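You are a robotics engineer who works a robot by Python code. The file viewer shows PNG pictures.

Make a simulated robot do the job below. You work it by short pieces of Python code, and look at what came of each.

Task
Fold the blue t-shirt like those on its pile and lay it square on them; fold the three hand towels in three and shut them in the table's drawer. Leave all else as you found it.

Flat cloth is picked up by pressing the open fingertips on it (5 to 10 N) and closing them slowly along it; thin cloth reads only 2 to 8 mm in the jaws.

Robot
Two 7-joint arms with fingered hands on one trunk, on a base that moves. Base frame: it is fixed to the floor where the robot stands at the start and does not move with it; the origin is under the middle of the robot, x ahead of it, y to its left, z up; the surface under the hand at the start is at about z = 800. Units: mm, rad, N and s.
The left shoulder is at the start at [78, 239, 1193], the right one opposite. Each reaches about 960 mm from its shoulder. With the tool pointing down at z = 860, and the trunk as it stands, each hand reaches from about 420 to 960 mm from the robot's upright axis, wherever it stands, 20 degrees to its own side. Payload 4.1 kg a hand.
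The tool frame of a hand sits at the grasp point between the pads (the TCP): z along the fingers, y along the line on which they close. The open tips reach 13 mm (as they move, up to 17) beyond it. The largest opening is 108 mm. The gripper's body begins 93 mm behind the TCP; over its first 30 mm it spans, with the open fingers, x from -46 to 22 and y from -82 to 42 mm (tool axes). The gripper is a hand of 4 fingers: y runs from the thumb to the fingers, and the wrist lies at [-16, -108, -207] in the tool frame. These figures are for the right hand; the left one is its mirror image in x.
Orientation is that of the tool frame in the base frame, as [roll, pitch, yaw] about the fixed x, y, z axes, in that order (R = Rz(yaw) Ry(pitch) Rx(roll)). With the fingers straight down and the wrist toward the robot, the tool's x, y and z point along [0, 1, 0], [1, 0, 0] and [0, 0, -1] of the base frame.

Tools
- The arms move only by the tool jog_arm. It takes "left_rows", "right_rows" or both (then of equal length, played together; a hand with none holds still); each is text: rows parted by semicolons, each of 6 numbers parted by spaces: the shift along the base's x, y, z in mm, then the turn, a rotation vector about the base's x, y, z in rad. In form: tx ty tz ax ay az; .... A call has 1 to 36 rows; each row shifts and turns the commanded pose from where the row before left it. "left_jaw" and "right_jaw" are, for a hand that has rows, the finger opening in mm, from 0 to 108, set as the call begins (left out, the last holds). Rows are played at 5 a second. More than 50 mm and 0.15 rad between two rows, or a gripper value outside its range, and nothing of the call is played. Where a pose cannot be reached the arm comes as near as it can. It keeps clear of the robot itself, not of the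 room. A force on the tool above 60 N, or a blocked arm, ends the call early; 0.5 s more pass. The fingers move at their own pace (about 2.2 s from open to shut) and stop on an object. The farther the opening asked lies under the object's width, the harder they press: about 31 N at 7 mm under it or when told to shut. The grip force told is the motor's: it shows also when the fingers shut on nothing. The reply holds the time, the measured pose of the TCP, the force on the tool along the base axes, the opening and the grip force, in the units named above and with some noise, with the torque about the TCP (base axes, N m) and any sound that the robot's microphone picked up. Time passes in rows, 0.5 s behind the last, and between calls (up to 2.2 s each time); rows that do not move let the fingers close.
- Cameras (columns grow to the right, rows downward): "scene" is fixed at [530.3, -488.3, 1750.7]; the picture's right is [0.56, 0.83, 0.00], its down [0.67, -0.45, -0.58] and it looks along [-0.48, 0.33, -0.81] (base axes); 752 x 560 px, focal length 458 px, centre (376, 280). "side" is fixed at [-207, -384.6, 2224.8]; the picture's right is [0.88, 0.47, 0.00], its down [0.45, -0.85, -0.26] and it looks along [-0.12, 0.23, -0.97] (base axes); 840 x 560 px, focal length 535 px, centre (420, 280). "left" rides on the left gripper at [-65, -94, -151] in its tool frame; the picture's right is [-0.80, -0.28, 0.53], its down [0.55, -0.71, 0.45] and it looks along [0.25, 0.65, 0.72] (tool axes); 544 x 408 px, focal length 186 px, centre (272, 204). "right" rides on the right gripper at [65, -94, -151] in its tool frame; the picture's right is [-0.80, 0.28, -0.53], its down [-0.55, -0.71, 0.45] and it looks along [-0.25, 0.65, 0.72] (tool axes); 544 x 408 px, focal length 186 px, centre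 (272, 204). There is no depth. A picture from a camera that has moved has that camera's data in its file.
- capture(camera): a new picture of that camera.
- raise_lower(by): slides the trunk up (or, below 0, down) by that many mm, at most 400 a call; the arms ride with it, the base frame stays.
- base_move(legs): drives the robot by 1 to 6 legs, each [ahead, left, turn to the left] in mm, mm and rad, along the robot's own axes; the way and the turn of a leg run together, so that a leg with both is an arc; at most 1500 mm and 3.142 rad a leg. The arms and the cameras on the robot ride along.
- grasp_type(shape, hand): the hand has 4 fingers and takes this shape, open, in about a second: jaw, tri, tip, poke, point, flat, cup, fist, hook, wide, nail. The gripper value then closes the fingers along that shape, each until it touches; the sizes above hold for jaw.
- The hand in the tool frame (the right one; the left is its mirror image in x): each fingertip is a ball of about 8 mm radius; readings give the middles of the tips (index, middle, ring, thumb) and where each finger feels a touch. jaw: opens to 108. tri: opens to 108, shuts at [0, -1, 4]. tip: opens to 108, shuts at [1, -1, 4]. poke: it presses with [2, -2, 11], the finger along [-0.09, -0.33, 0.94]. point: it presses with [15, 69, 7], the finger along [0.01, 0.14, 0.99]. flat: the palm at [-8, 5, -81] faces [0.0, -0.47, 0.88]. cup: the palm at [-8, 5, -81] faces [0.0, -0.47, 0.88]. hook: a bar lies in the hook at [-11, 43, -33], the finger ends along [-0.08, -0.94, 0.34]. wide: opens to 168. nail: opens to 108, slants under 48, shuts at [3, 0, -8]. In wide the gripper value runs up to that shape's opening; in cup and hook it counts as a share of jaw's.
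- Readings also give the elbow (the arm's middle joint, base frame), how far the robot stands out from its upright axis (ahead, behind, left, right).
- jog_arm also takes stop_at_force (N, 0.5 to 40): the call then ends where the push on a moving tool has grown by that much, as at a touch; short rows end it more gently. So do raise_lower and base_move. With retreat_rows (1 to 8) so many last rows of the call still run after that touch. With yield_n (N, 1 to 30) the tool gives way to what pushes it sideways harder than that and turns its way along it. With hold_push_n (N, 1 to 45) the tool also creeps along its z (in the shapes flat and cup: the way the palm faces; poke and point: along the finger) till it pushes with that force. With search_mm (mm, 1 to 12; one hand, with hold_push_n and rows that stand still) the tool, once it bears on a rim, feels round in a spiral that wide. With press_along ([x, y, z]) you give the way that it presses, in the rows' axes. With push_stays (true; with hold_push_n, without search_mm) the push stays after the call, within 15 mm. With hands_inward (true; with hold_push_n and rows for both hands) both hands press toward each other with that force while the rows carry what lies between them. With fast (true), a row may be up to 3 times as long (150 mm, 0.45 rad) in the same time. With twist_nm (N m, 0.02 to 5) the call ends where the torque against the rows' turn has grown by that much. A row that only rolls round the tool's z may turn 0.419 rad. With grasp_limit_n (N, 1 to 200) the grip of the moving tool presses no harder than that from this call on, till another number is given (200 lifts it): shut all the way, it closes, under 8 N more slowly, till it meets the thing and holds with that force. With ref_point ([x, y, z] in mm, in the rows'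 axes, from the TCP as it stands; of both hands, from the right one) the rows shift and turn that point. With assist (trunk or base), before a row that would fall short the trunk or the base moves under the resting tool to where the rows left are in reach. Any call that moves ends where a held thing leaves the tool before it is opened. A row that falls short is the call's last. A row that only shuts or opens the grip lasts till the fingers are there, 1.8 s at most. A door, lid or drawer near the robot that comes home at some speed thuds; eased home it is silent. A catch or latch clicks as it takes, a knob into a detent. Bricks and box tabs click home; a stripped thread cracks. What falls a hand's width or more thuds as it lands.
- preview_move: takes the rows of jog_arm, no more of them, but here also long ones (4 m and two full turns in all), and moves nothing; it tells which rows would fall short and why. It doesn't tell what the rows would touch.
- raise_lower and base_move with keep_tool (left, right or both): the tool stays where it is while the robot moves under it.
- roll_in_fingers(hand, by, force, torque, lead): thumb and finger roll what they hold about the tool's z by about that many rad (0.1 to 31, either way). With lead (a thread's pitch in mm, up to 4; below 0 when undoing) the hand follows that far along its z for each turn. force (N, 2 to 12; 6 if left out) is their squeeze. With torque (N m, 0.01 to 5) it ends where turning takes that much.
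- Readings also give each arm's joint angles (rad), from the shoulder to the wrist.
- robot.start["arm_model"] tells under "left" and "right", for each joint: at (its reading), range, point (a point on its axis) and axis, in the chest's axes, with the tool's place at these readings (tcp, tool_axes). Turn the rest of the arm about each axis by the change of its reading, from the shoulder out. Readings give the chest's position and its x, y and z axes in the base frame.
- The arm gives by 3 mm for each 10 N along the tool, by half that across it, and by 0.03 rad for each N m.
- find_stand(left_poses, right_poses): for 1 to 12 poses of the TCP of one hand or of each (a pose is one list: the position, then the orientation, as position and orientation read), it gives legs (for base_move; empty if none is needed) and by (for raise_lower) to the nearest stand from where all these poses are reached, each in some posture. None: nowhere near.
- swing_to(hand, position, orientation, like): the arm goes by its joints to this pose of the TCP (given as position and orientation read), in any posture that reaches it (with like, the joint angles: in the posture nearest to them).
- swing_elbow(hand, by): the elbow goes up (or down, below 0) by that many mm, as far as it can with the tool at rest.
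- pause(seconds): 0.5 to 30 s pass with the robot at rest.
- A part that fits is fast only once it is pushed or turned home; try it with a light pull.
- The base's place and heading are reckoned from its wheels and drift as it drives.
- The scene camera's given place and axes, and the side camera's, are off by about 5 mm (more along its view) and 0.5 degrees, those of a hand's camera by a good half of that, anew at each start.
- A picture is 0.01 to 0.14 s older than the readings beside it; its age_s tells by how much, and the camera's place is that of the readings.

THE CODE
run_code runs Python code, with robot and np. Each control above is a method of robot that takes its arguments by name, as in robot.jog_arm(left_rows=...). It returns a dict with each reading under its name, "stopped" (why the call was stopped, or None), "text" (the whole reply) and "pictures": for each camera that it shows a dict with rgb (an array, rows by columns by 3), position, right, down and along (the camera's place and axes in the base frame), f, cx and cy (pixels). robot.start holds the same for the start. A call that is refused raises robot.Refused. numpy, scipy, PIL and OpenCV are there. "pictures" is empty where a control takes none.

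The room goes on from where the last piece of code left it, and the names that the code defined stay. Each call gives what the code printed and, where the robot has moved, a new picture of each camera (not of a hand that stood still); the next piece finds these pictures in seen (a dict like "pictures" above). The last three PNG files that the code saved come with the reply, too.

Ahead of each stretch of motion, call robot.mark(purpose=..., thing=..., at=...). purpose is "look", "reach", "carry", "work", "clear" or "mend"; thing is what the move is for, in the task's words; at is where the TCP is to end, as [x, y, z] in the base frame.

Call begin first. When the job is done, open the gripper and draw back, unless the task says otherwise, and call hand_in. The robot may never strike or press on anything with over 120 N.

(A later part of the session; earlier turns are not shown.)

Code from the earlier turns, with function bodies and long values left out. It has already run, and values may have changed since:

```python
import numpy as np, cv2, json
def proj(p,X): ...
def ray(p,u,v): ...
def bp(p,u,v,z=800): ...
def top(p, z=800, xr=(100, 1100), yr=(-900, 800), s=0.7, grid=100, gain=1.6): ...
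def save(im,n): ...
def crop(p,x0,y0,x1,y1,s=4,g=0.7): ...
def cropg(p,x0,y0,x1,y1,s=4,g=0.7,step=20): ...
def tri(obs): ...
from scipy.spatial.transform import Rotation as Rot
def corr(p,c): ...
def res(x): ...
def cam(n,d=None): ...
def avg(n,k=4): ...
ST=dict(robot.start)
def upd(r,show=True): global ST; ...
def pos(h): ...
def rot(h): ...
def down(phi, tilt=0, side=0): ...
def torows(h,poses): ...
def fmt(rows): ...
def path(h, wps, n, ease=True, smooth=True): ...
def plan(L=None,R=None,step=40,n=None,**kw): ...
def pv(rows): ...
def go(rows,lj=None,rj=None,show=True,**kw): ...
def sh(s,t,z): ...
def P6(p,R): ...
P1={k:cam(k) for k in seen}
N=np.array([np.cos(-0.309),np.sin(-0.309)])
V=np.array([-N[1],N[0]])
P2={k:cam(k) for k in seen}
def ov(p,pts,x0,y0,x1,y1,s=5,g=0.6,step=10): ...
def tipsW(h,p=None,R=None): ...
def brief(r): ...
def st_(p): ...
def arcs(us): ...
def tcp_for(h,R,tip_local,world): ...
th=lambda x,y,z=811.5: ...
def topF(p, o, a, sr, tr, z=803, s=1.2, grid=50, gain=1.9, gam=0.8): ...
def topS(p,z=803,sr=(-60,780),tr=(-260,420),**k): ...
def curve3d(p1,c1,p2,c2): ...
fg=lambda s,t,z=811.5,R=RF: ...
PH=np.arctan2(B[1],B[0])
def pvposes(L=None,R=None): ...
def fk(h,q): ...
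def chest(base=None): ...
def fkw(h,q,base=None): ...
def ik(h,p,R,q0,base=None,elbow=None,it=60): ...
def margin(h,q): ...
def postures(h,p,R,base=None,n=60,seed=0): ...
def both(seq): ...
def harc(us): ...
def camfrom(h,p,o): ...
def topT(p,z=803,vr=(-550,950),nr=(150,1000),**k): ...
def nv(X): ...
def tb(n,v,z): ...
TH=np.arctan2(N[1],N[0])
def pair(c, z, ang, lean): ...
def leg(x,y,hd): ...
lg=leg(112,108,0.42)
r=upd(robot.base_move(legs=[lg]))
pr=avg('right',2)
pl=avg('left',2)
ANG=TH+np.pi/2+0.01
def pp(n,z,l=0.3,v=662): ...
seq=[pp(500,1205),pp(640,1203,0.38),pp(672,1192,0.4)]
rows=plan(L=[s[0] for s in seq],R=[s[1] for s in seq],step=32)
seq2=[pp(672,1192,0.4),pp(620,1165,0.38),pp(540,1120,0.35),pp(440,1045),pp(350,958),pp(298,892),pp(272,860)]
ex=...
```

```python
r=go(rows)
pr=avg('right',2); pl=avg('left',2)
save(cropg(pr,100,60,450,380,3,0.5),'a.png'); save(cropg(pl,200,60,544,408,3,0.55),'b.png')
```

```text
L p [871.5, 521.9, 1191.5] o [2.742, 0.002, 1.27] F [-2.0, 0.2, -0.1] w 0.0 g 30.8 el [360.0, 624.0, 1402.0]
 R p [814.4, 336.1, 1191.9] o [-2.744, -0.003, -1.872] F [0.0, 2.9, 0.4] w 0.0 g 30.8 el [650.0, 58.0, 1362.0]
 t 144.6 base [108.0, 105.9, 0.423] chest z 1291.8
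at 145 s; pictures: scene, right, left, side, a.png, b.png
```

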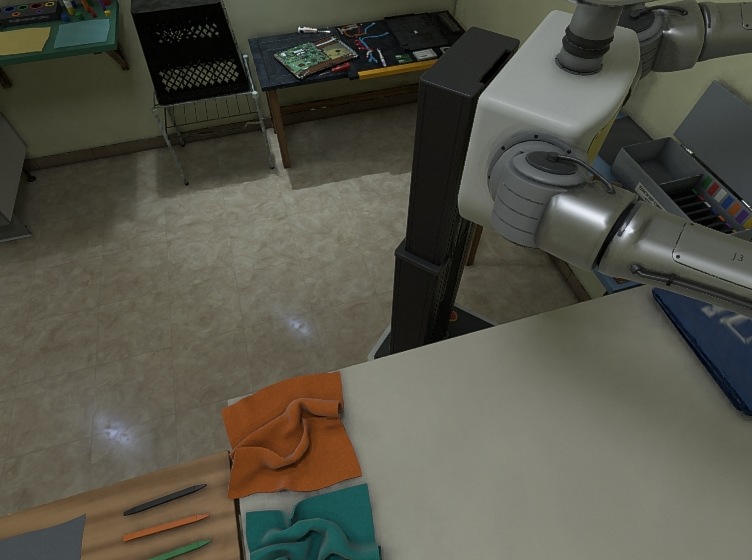

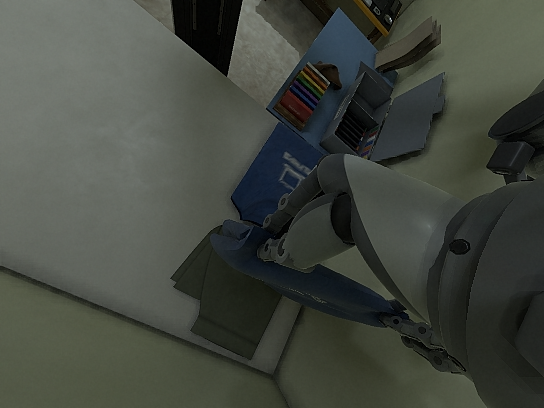

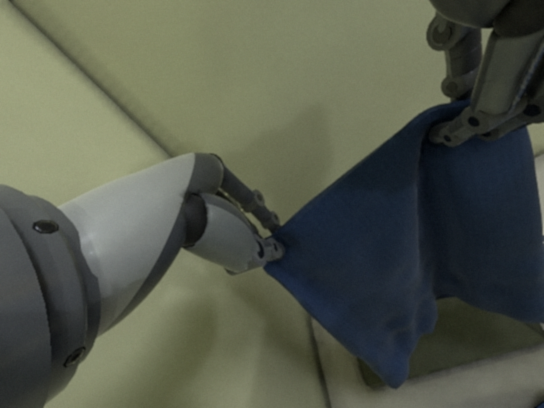

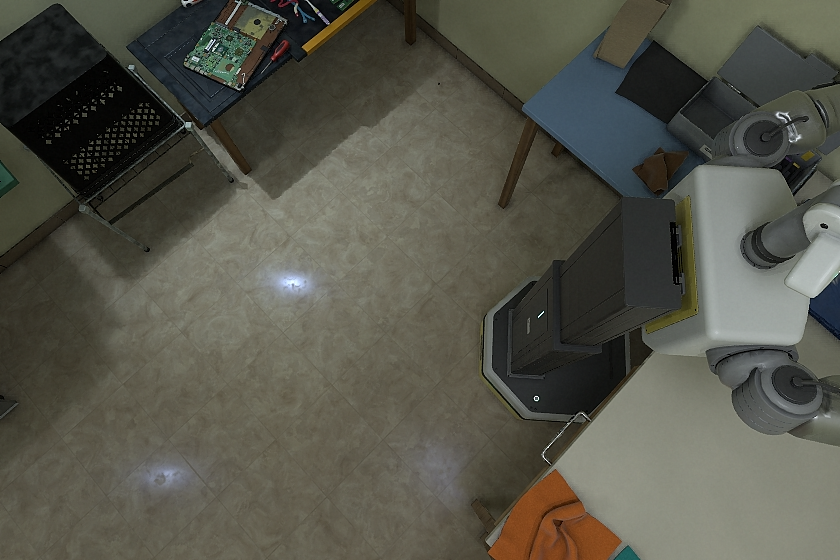

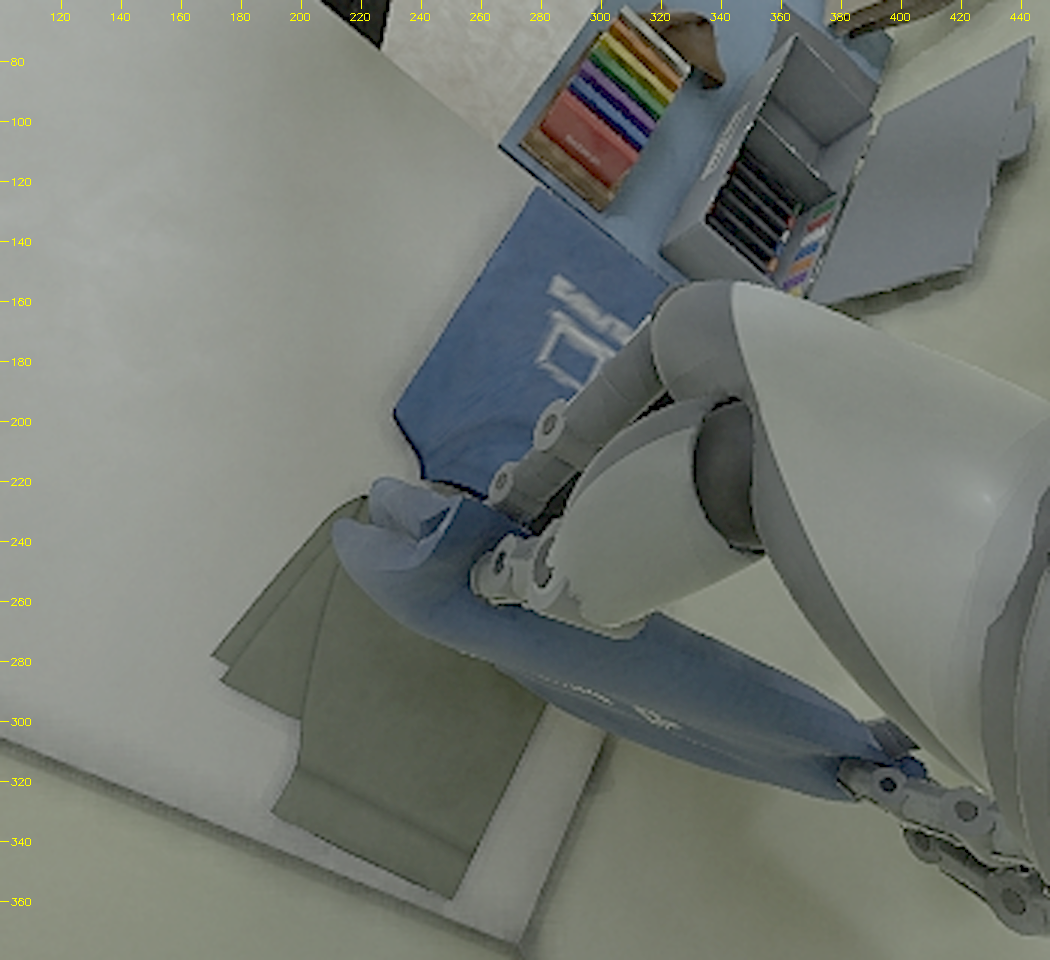

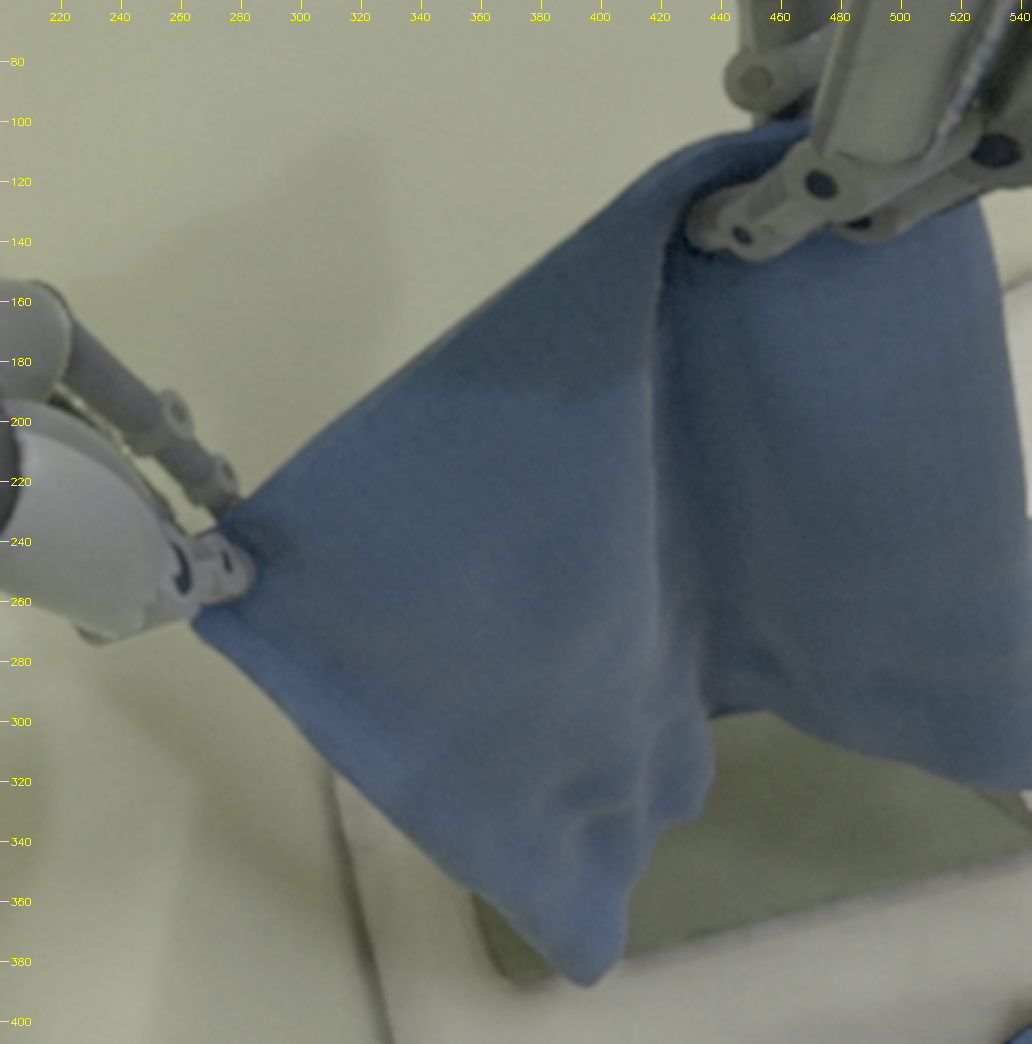

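```python
W_=196.5
seq2=[pp(630,1168,0.38),pp(545,1122,0.35),pp(440,1045),pp(352,958),pp(303,895),pp(280,864)]
rows=plan(L=[s[0] for s in seq2],R=[s[1] for s in seq2],step=24)
r=go(rows)
pr=avg('right',2); pl=avg('left',2); pS=avg('scene',2); pD=avg('side',2)
save(np.hstack([topT(pr,z=850,vr=(420,900),nr=(150,700),s=1.2,gain=2.2),topT(pl,z=850,vr=(420,900),nr=(150,700),s=1.2)]),'a.png')
```

```text
L p [495.2, 636.8, 865.3] o [2.838, -0.007, 1.273] F [-0.8, -1.2, 1.7] w 0.0 g 30.8 el [39.0, 723.0, 1189.0]
 R p [438.0, 450.2, 865.0] o [-2.833, 0.005, -1.871] F [3.1, 0.6, 2.0] w 0.0 g 31.5 el [581.0, 125.0, 1149.0]
 t 152.3 base [108.0, 105.9, 0.423] chest z 1291.8
at 152 s; pictures: scene, right, left, side, a.png
```

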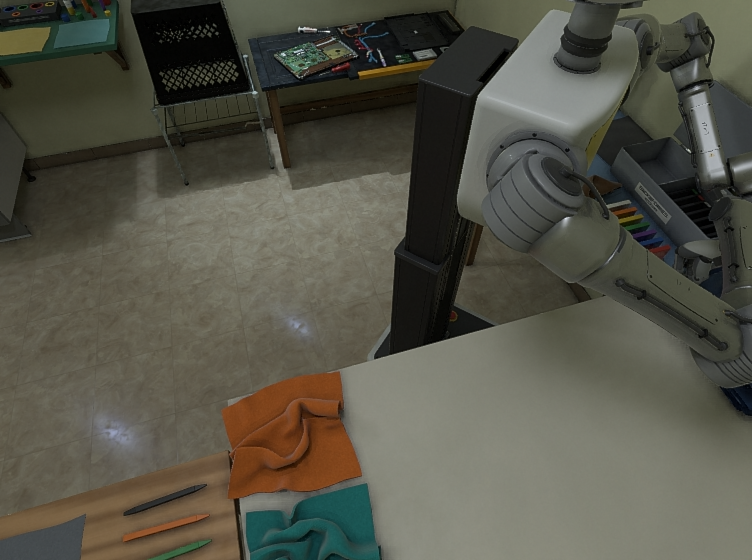

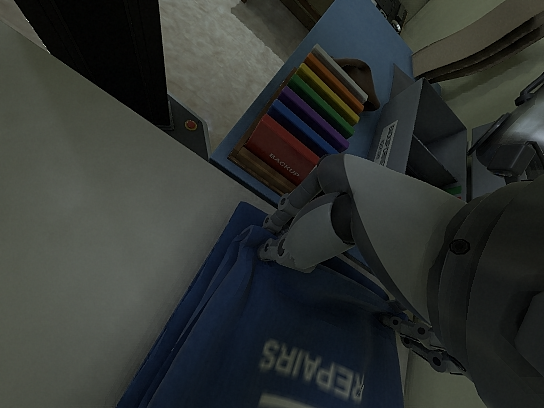

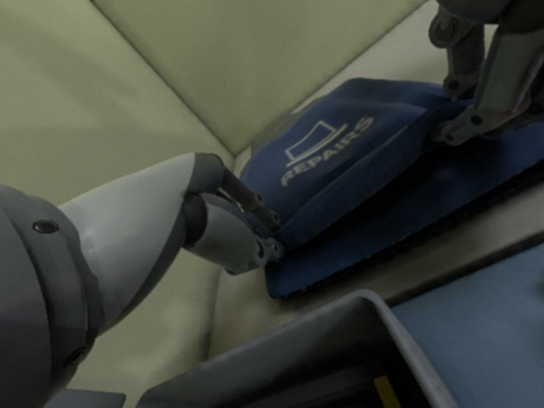

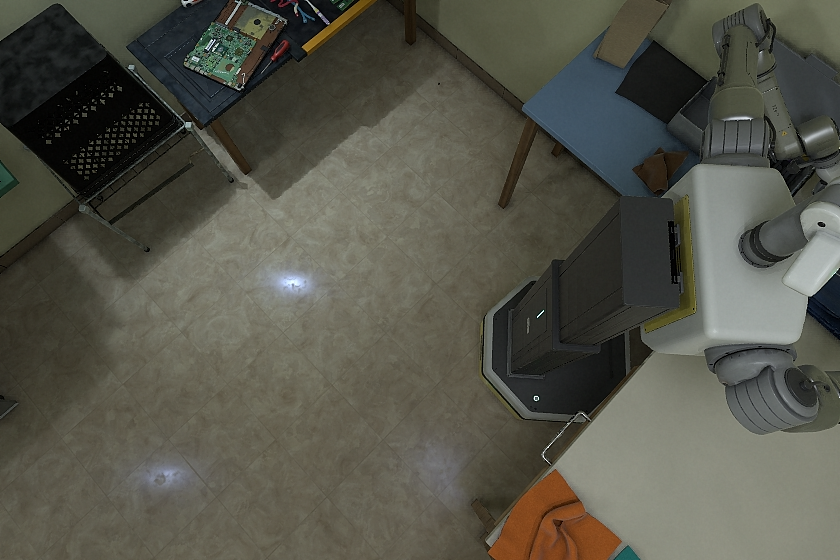

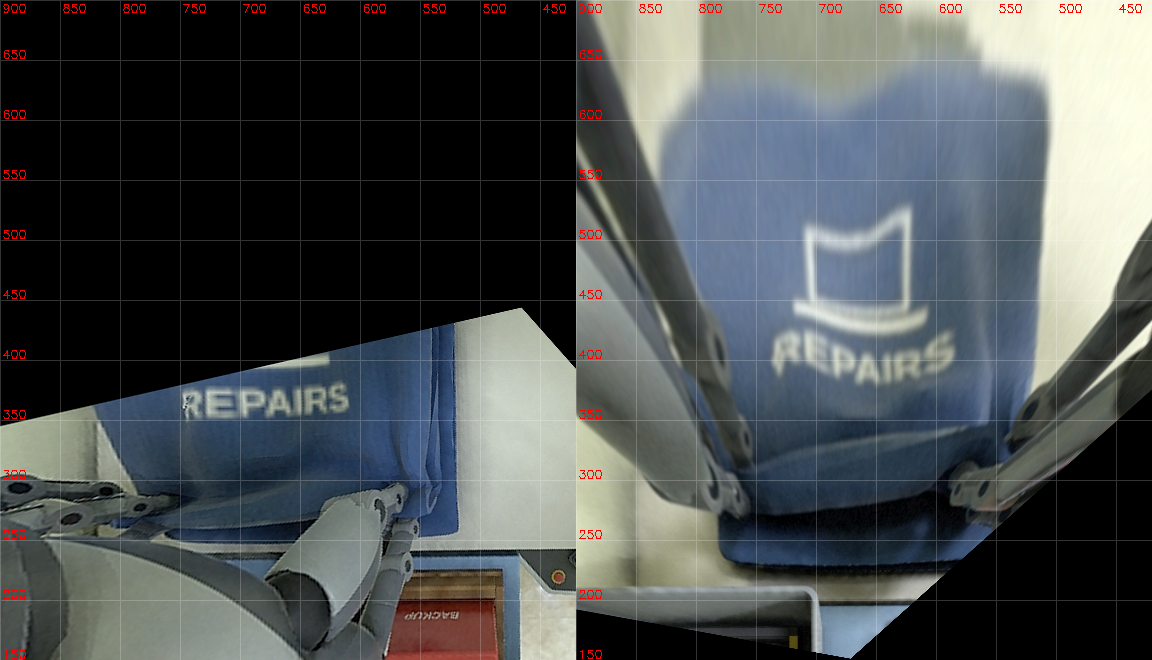

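```python
seq2=[pp(262,858,0.36,v=657)]
go(plan(L=[s[0] for s in seq2],R=[s[1] for s in seq2],n=3))
pr=avg('right',2); pl=avg('left',2)
save(np.hstack([topT(pr,z=833,vr=(420,900),nr=(150,700),s=1.2,gain=2.4),topT(pl,z=833,vr=(420,900),nr=(150,700),s=1.2)]),'a.png'); save(cropg(pr,100,160,450,408,3,0.45),'b.png')
```

```text
L p [477.7, 638.6, 860.7] o [2.78, -0.002, 1.268] F [1.2, -1.4, 7.6] w 0.0 g 30.9 el [13.0, 714.0, 1174.0]
 R p [420.2, 451.2, 859.2] o [-2.782, 0.002, -1.869] F [3.5, 0.9, 8.4] w 0.0 g 31.2 el [571.0, 138.0, 1147.0]
 t 155.4 base [108.0, 105.9, 0.423] chest z 1291.9
at 155 s; pictures: scene, right, left, side, a.png, b.png
```

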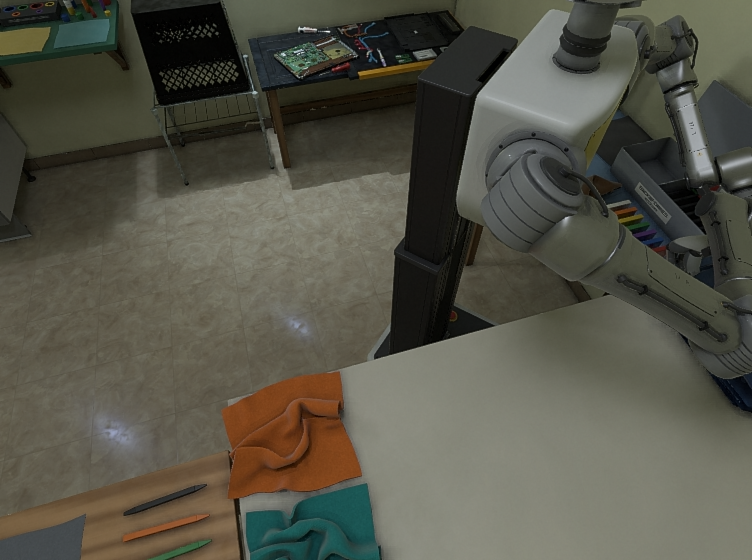

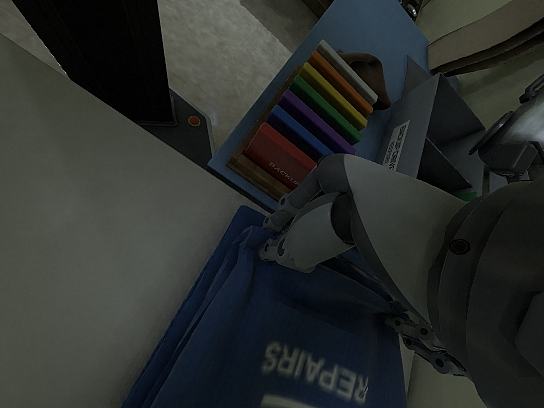

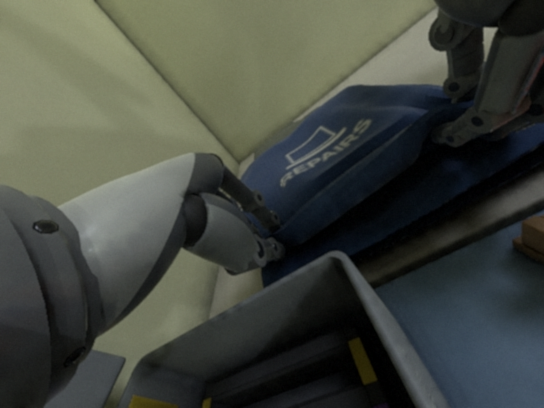

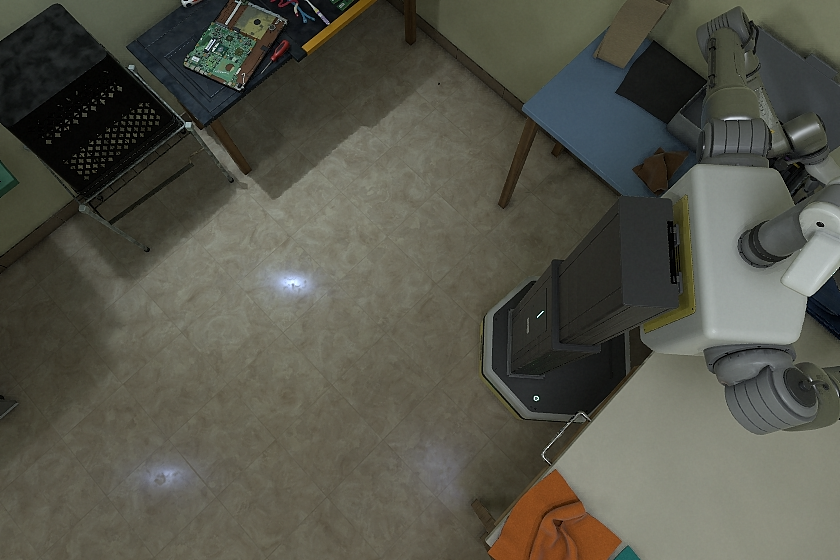

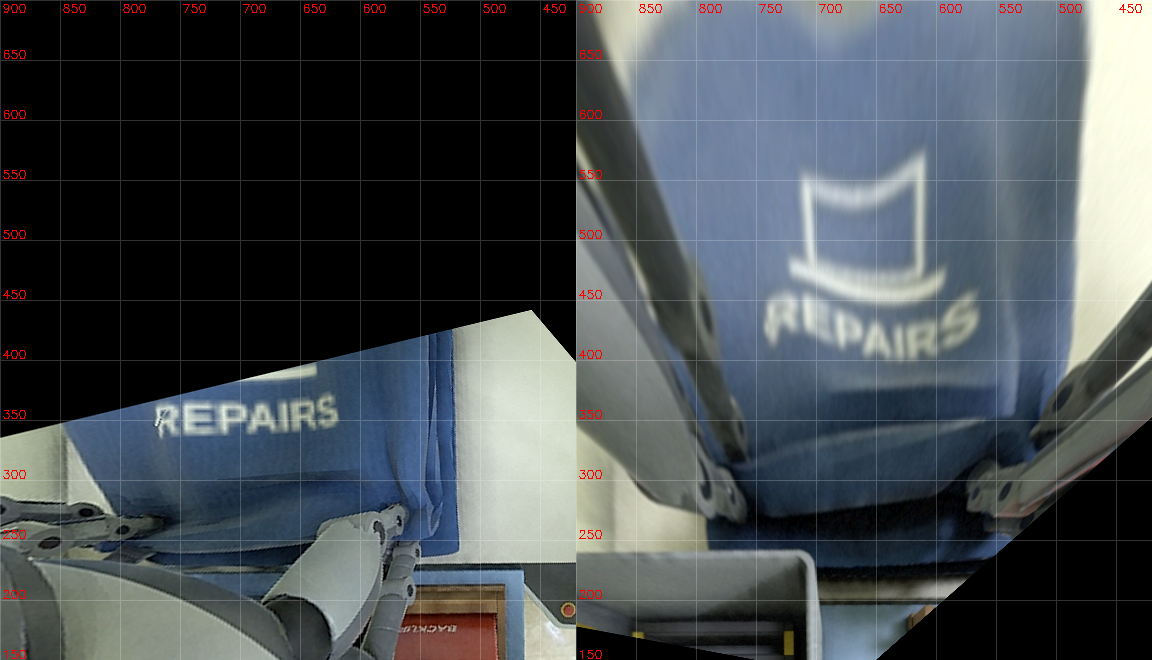

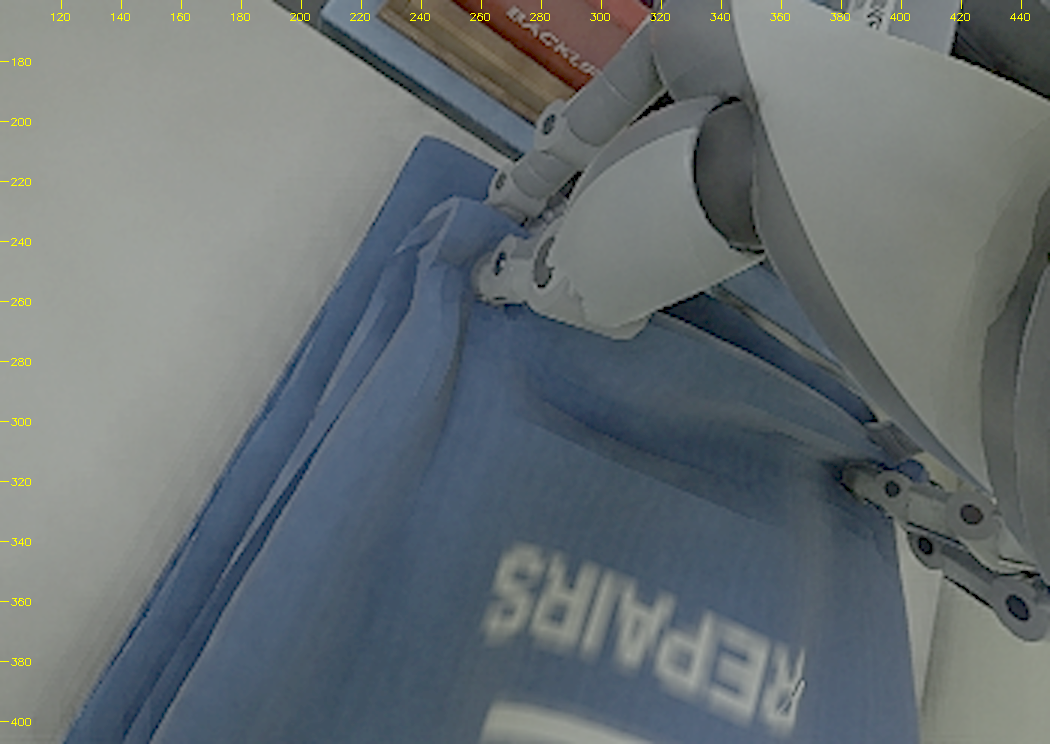

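```python
robot.mark(purpose='clear',thing='blue t-shirt on its pile',at=tb(330,740,1030).tolist())
up=[np.r_[0,0,3.5,0,0,0]]*3+[np.r_[0,0,2,0,0,0]]*1
go({'left':up,'right':up},lj=46,rj=46,show=False)
n3=np.r_[N,0]; v3=np.r_[V,0]
rows=plan(L=[(tb(250,755,905),None),(tb(290,730,990),None),(tb(350,690,1060),down(TH,tilt=0.1))],R=[(tb(250,558,905),None),(tb(290,520,990),None),(tb(390,440,1060),down(TH+2.4,tilt=-0.2))],step=36); pv(rows)
go(rows)
pr=avg('right',3); pl=avg('left',3); pS=avg('scene',2); pD=avg('side',2)
save(np.hstack([topT(pr,z=850,vr=(420,900),nr=(150,700),s=1.2,gain=2.4),topT(pl,z=850,vr=(420,900),nr=(150,700),s=1.2)]),'a.png')
```

```text
14 rows; every row is in reach
left fingertips at the last pose, as now bent (base frame): [[571.0, 533.0, 1060.0], [576.0, 551.0, 1060.0], [581.0, 569.0, 1063.0], [515.0, 563.0, 1054.0]]
right fingertips at the last pose, as now bent (base frame): [[483.0, 321.0, 1050.0], [499.0, 331.0, 1050.0], [514.0, 341.0, 1053.0], [523.0, 275.0, 1064.0]]
 L p [544.0, 550.4, 1060.7] o [3.042, 0.004, 1.268] F [-2.7, 0.6, -1.4] w 46.9 g 0.0 el [121.0, 739.0, 1347.0]
 R p [505.7, 300.3, 1060.1] o [-2.944, 0.003, -2.619] F [1.4, 1.4, 0.3] w 46.6 g 0.0 el [665.0, -68.0, 1223.0]
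 t 160.5 base [108.0, 105.9, 0.423] chest z 1291.0
at 161 s; pictures: scene, right, left, side, a.png
```

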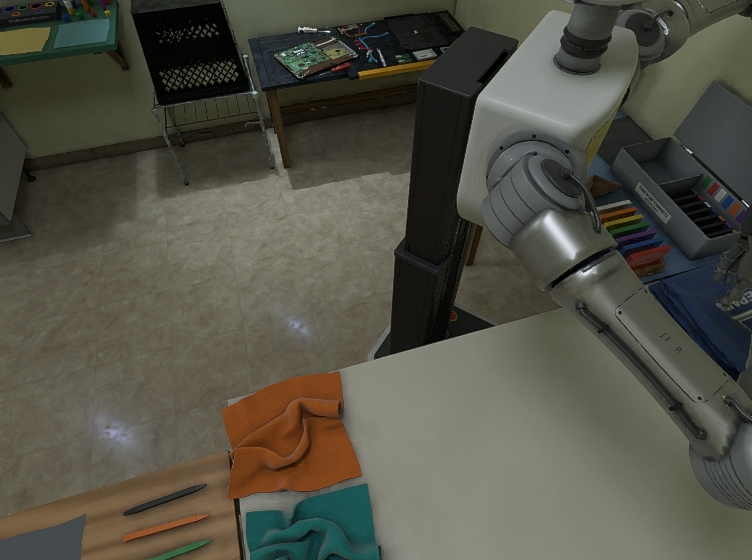

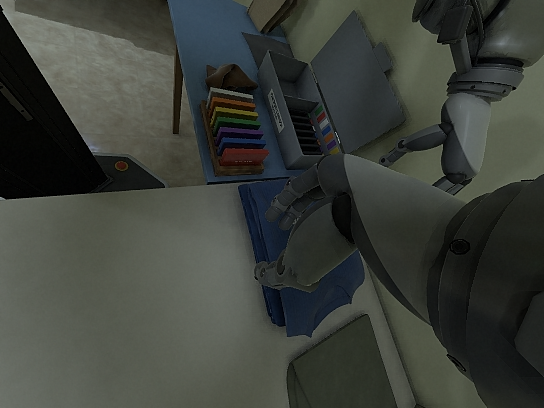

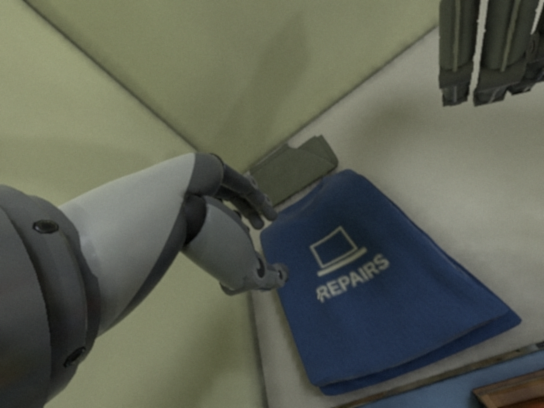

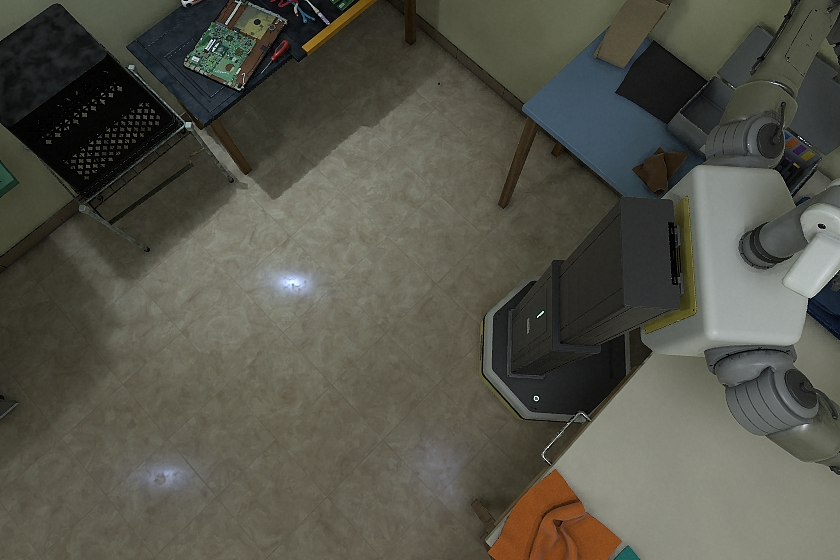

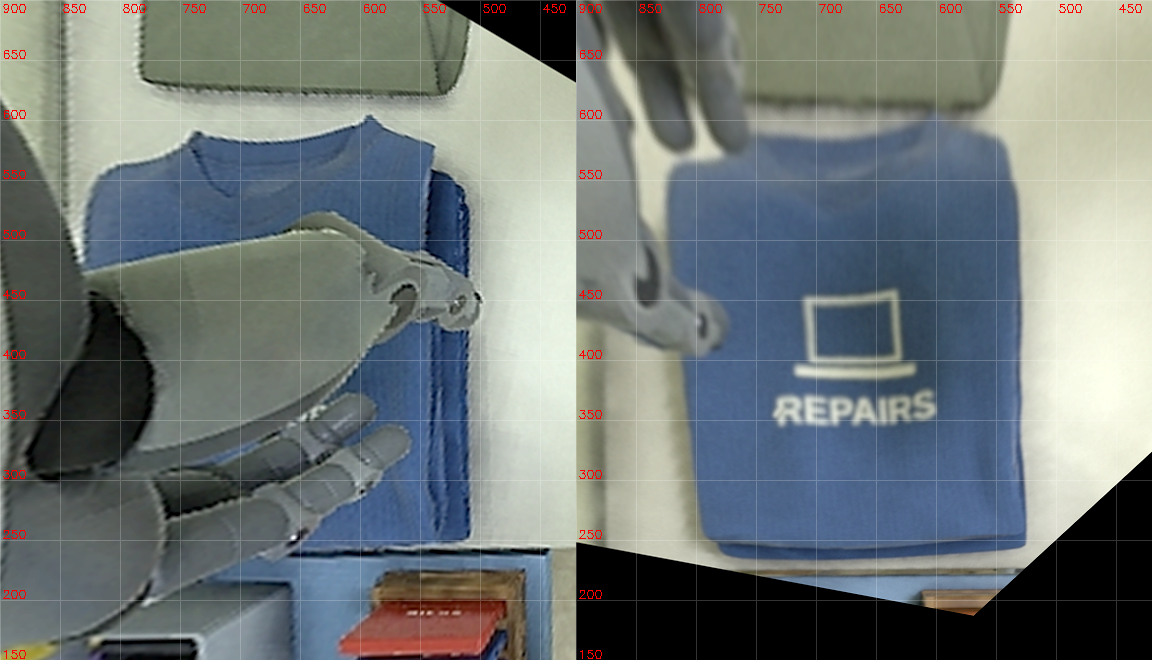

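```python
def bpn(p,u,v,n):
    o,d=ray(p,u,v); k=(n-o[:2]@N)/(d[:2]@N); return o+k*d
pL2=P2['left']
for n in(213,222,235): print(n,[nv(bpn(pL2,u,v,n)).tolist() for u,v in[(391,243),(473,336),(543,160),(543,310),(420,195),(420,222)]])
c4=P1['left']; D1=P1['side']
for z in(700,720,740): print(z,'handle',[nv(bp(D1,u,v,z)).tolist() for u,v in[(581,413),(543,455),(590,420),(550,465)]],'L',nv(bp(c4,452,398,z)))
print('edge',[nv(bp(D1,u,v,800)).tolist() for u,v in[(630,383),(560,464),(490,545)]],[nv(bp(P1['right'],u,v,800)).tolist() for u,v in[(131,322),(235,215),(311,132)]])
save(cropg(pL2,340,120,544,370,4,0.6),'a.png')
save(np.hstack([topT(P1['right'],z=803,vr=(-600,-100),nr=(150,1000),s=1.2,gain=2.2),topT(pS,z=803,vr=(-600,-100),nr=(150,1000),s=1.2,gain=2.0)]),'b.png')
save(topT(pD,z=800,vr=(-560,250),nr=(100,500),s=1.4),'c.png')
```

```text
213 [[213.0, 134.0, 765.0], [213.0, 131.0, 685.0], [213.0, 2.0, 767.0], [213.0, 88.0, 685.0], [213.0, 82.0, 793.0], [213.0, 101.0, 770.0]]
222 [[222.0, 133.0, 768.0], [222.0, 130.0, 684.0], [222.0, -4.0, 769.0], [222.0, 85.0, 684.0], [222.0, 79.0, 796.0], [222.0, 99.0, 772.0]]
235 [[235.0, 131.0, 771.0], [235.0, 129.0, 683.0], [235.0, -14.0, 773.0], [235.0, 81.0, 683.0], [235.0, 75.0, 802.0], [235.0, 95.0, 776.0]]
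700 handle [[207.0, -88.0, 700.0], [208.0, -245.0, 700.0], [237.0, -85.0, 700.0], [238.0, -251.0, 700.0]] L [202. -84. 700.]
720 handle [[203.0, -93.0, 720.0], [204.0, -248.0, 720.0], [232.0, -89.0, 720.0], [234.0, -253.0, 720.0]] L [206. -83. 720.]
740 handle [[199.0, -97.0, 740.0], [200.0, -250.0, 740.0], [228.0, -94.0, 740.0], [230.0, -256.0, 740.0]] L [210. -83. 740.]
edge [[227.0, 39.0, 800.0], [234.0, -243.0, 800.0], [239.0, -504.0, 800.0]] [[228.0, -504.0, 800.0], [437.0, -508.0, 800.0], [944.0, -505.0, 800.0]]
at 161 s; pictures: a.png, b.png, c.png
```

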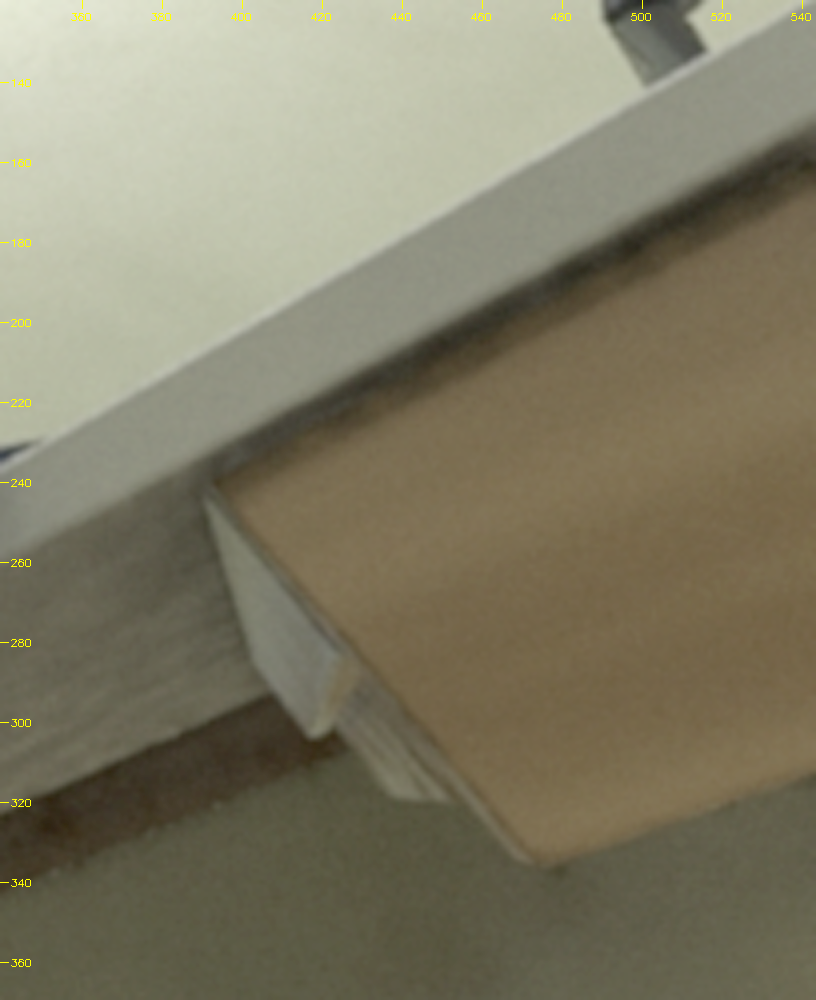

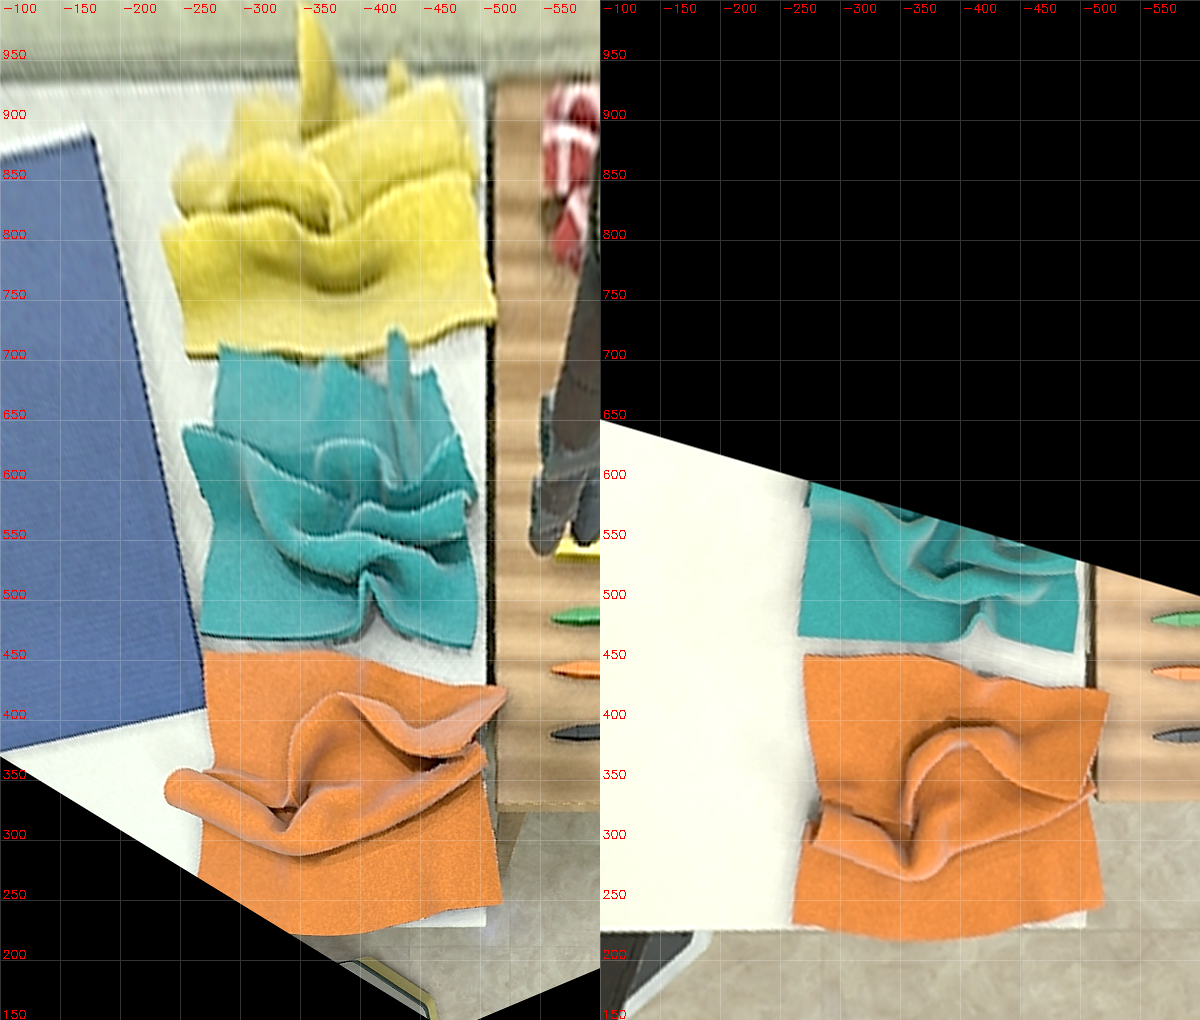

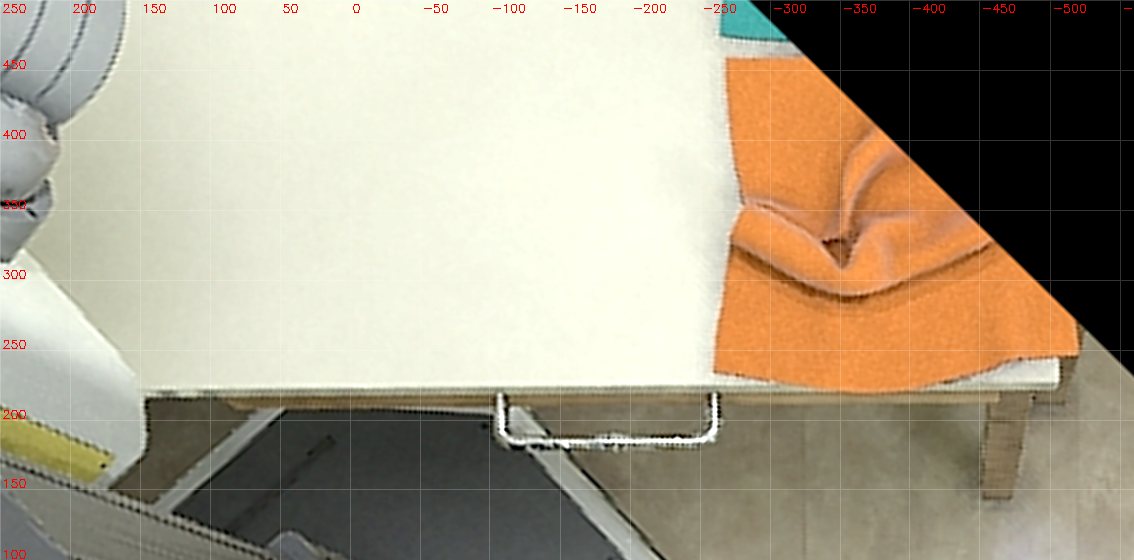

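```python
robot.mark(purpose='reach',thing='orange hand towel, near corners',at=tb(235,-300,822).tolist())
b=tb(-270,-340,0); lg=leg(b[0],b[1],TH); print(lg)
r=upd(robot.base_move(legs=[lg])); print(nv(pos('left')),nv(pos('right')),r['left_joint angles'],r['right_joint angles'])
```

```text
[-498.7148170061446, -327.6946933857141, -0.732]
 L p [266.9, -200.3, 1060.2] o [3.04, 0.003, 0.537] F [-0.3, 1.7, -0.6] w 46.9 g 0.1 el [78.0, 223.0, 1346.0]
 R p [70.7, -360.8, 1060.2] o [-2.941, 0.002, 2.932] F [1.9, 0.9, 0.5] w 46.6 g 0.0 el [-57.0, -742.0, 1223.0]
 t 164.5 base [-349.4, -242.3, -0.312] chest z 1291.0 
[ 315. -110. 1060.] [ 177. -322. 1060.] [1.229, 1.443, -1.492, 2.285, 0.932, -0.565, 0.737] [1.189, 0.691, -1.075, 2.311, 1.389, -1.321, 0.122]
at 165 s; pictures: scene, right, left, side
```

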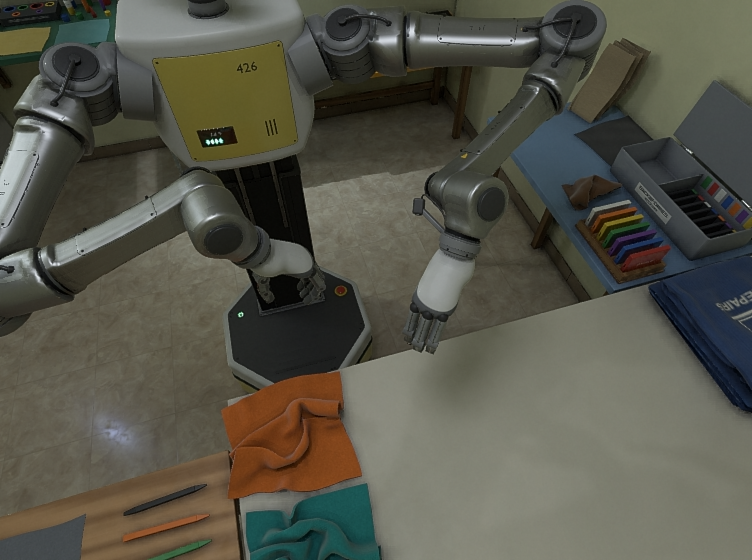

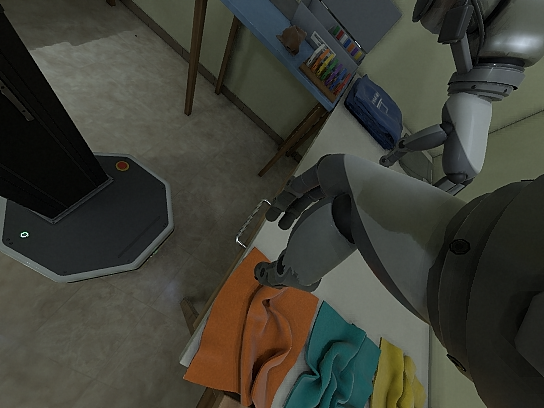

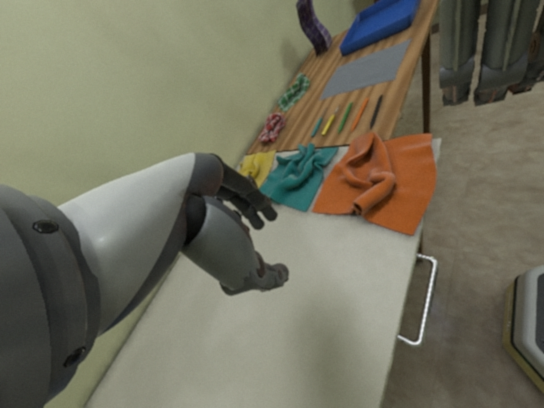

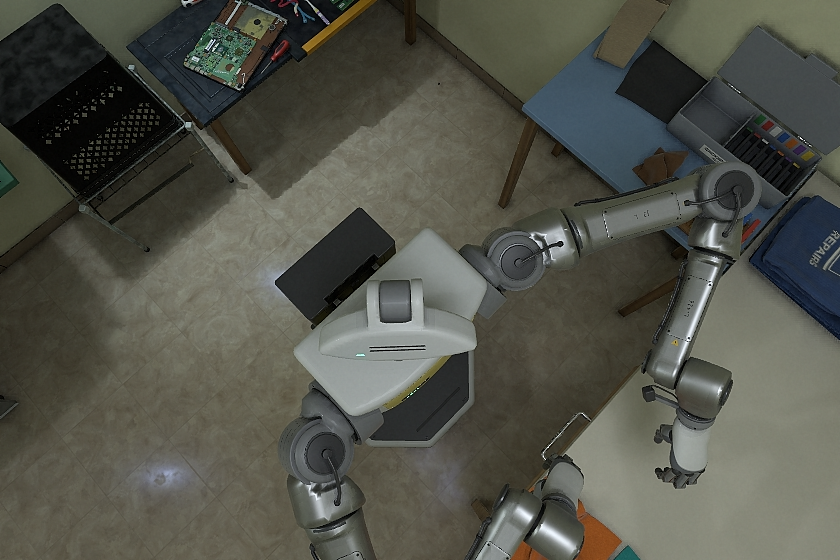

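```python
pr=avg('right',3); pl=avg('left',3); pS=avg('scene',3); pD=avg('side',3)
save(np.hstack([topT(q,z=802,vr=(-580,-40),nr=(150,600),s=1.1,gain=1.9) for q in(pr,pl)]),'a.png')
save(np.hstack([cropg(pS,620,250,752,430,4,0.55),cropg(pD,720,170,840,350,4,0.55)]),'b.png')
# fingertips of the left hand in the fixed cameras
T_=tipsW('left'); uvS=proj(pS,T_[1])[0]; uvD=proj(pD,T_[1])[0]
save(np.hstack([ov(pS,T_,int(uvS[0])-40,int(uvS[1])-50,int(uvS[0])+40,int(uvS[1])+30,6),ov(pD,T_,int(uvD[0])-40,int(uvD[1])-55,int(uvD[0])+40,int(uvD[1])+25,6)]),'c.png')
```

```text
at 165 s; pictures: a.png, b.png, c.png
```

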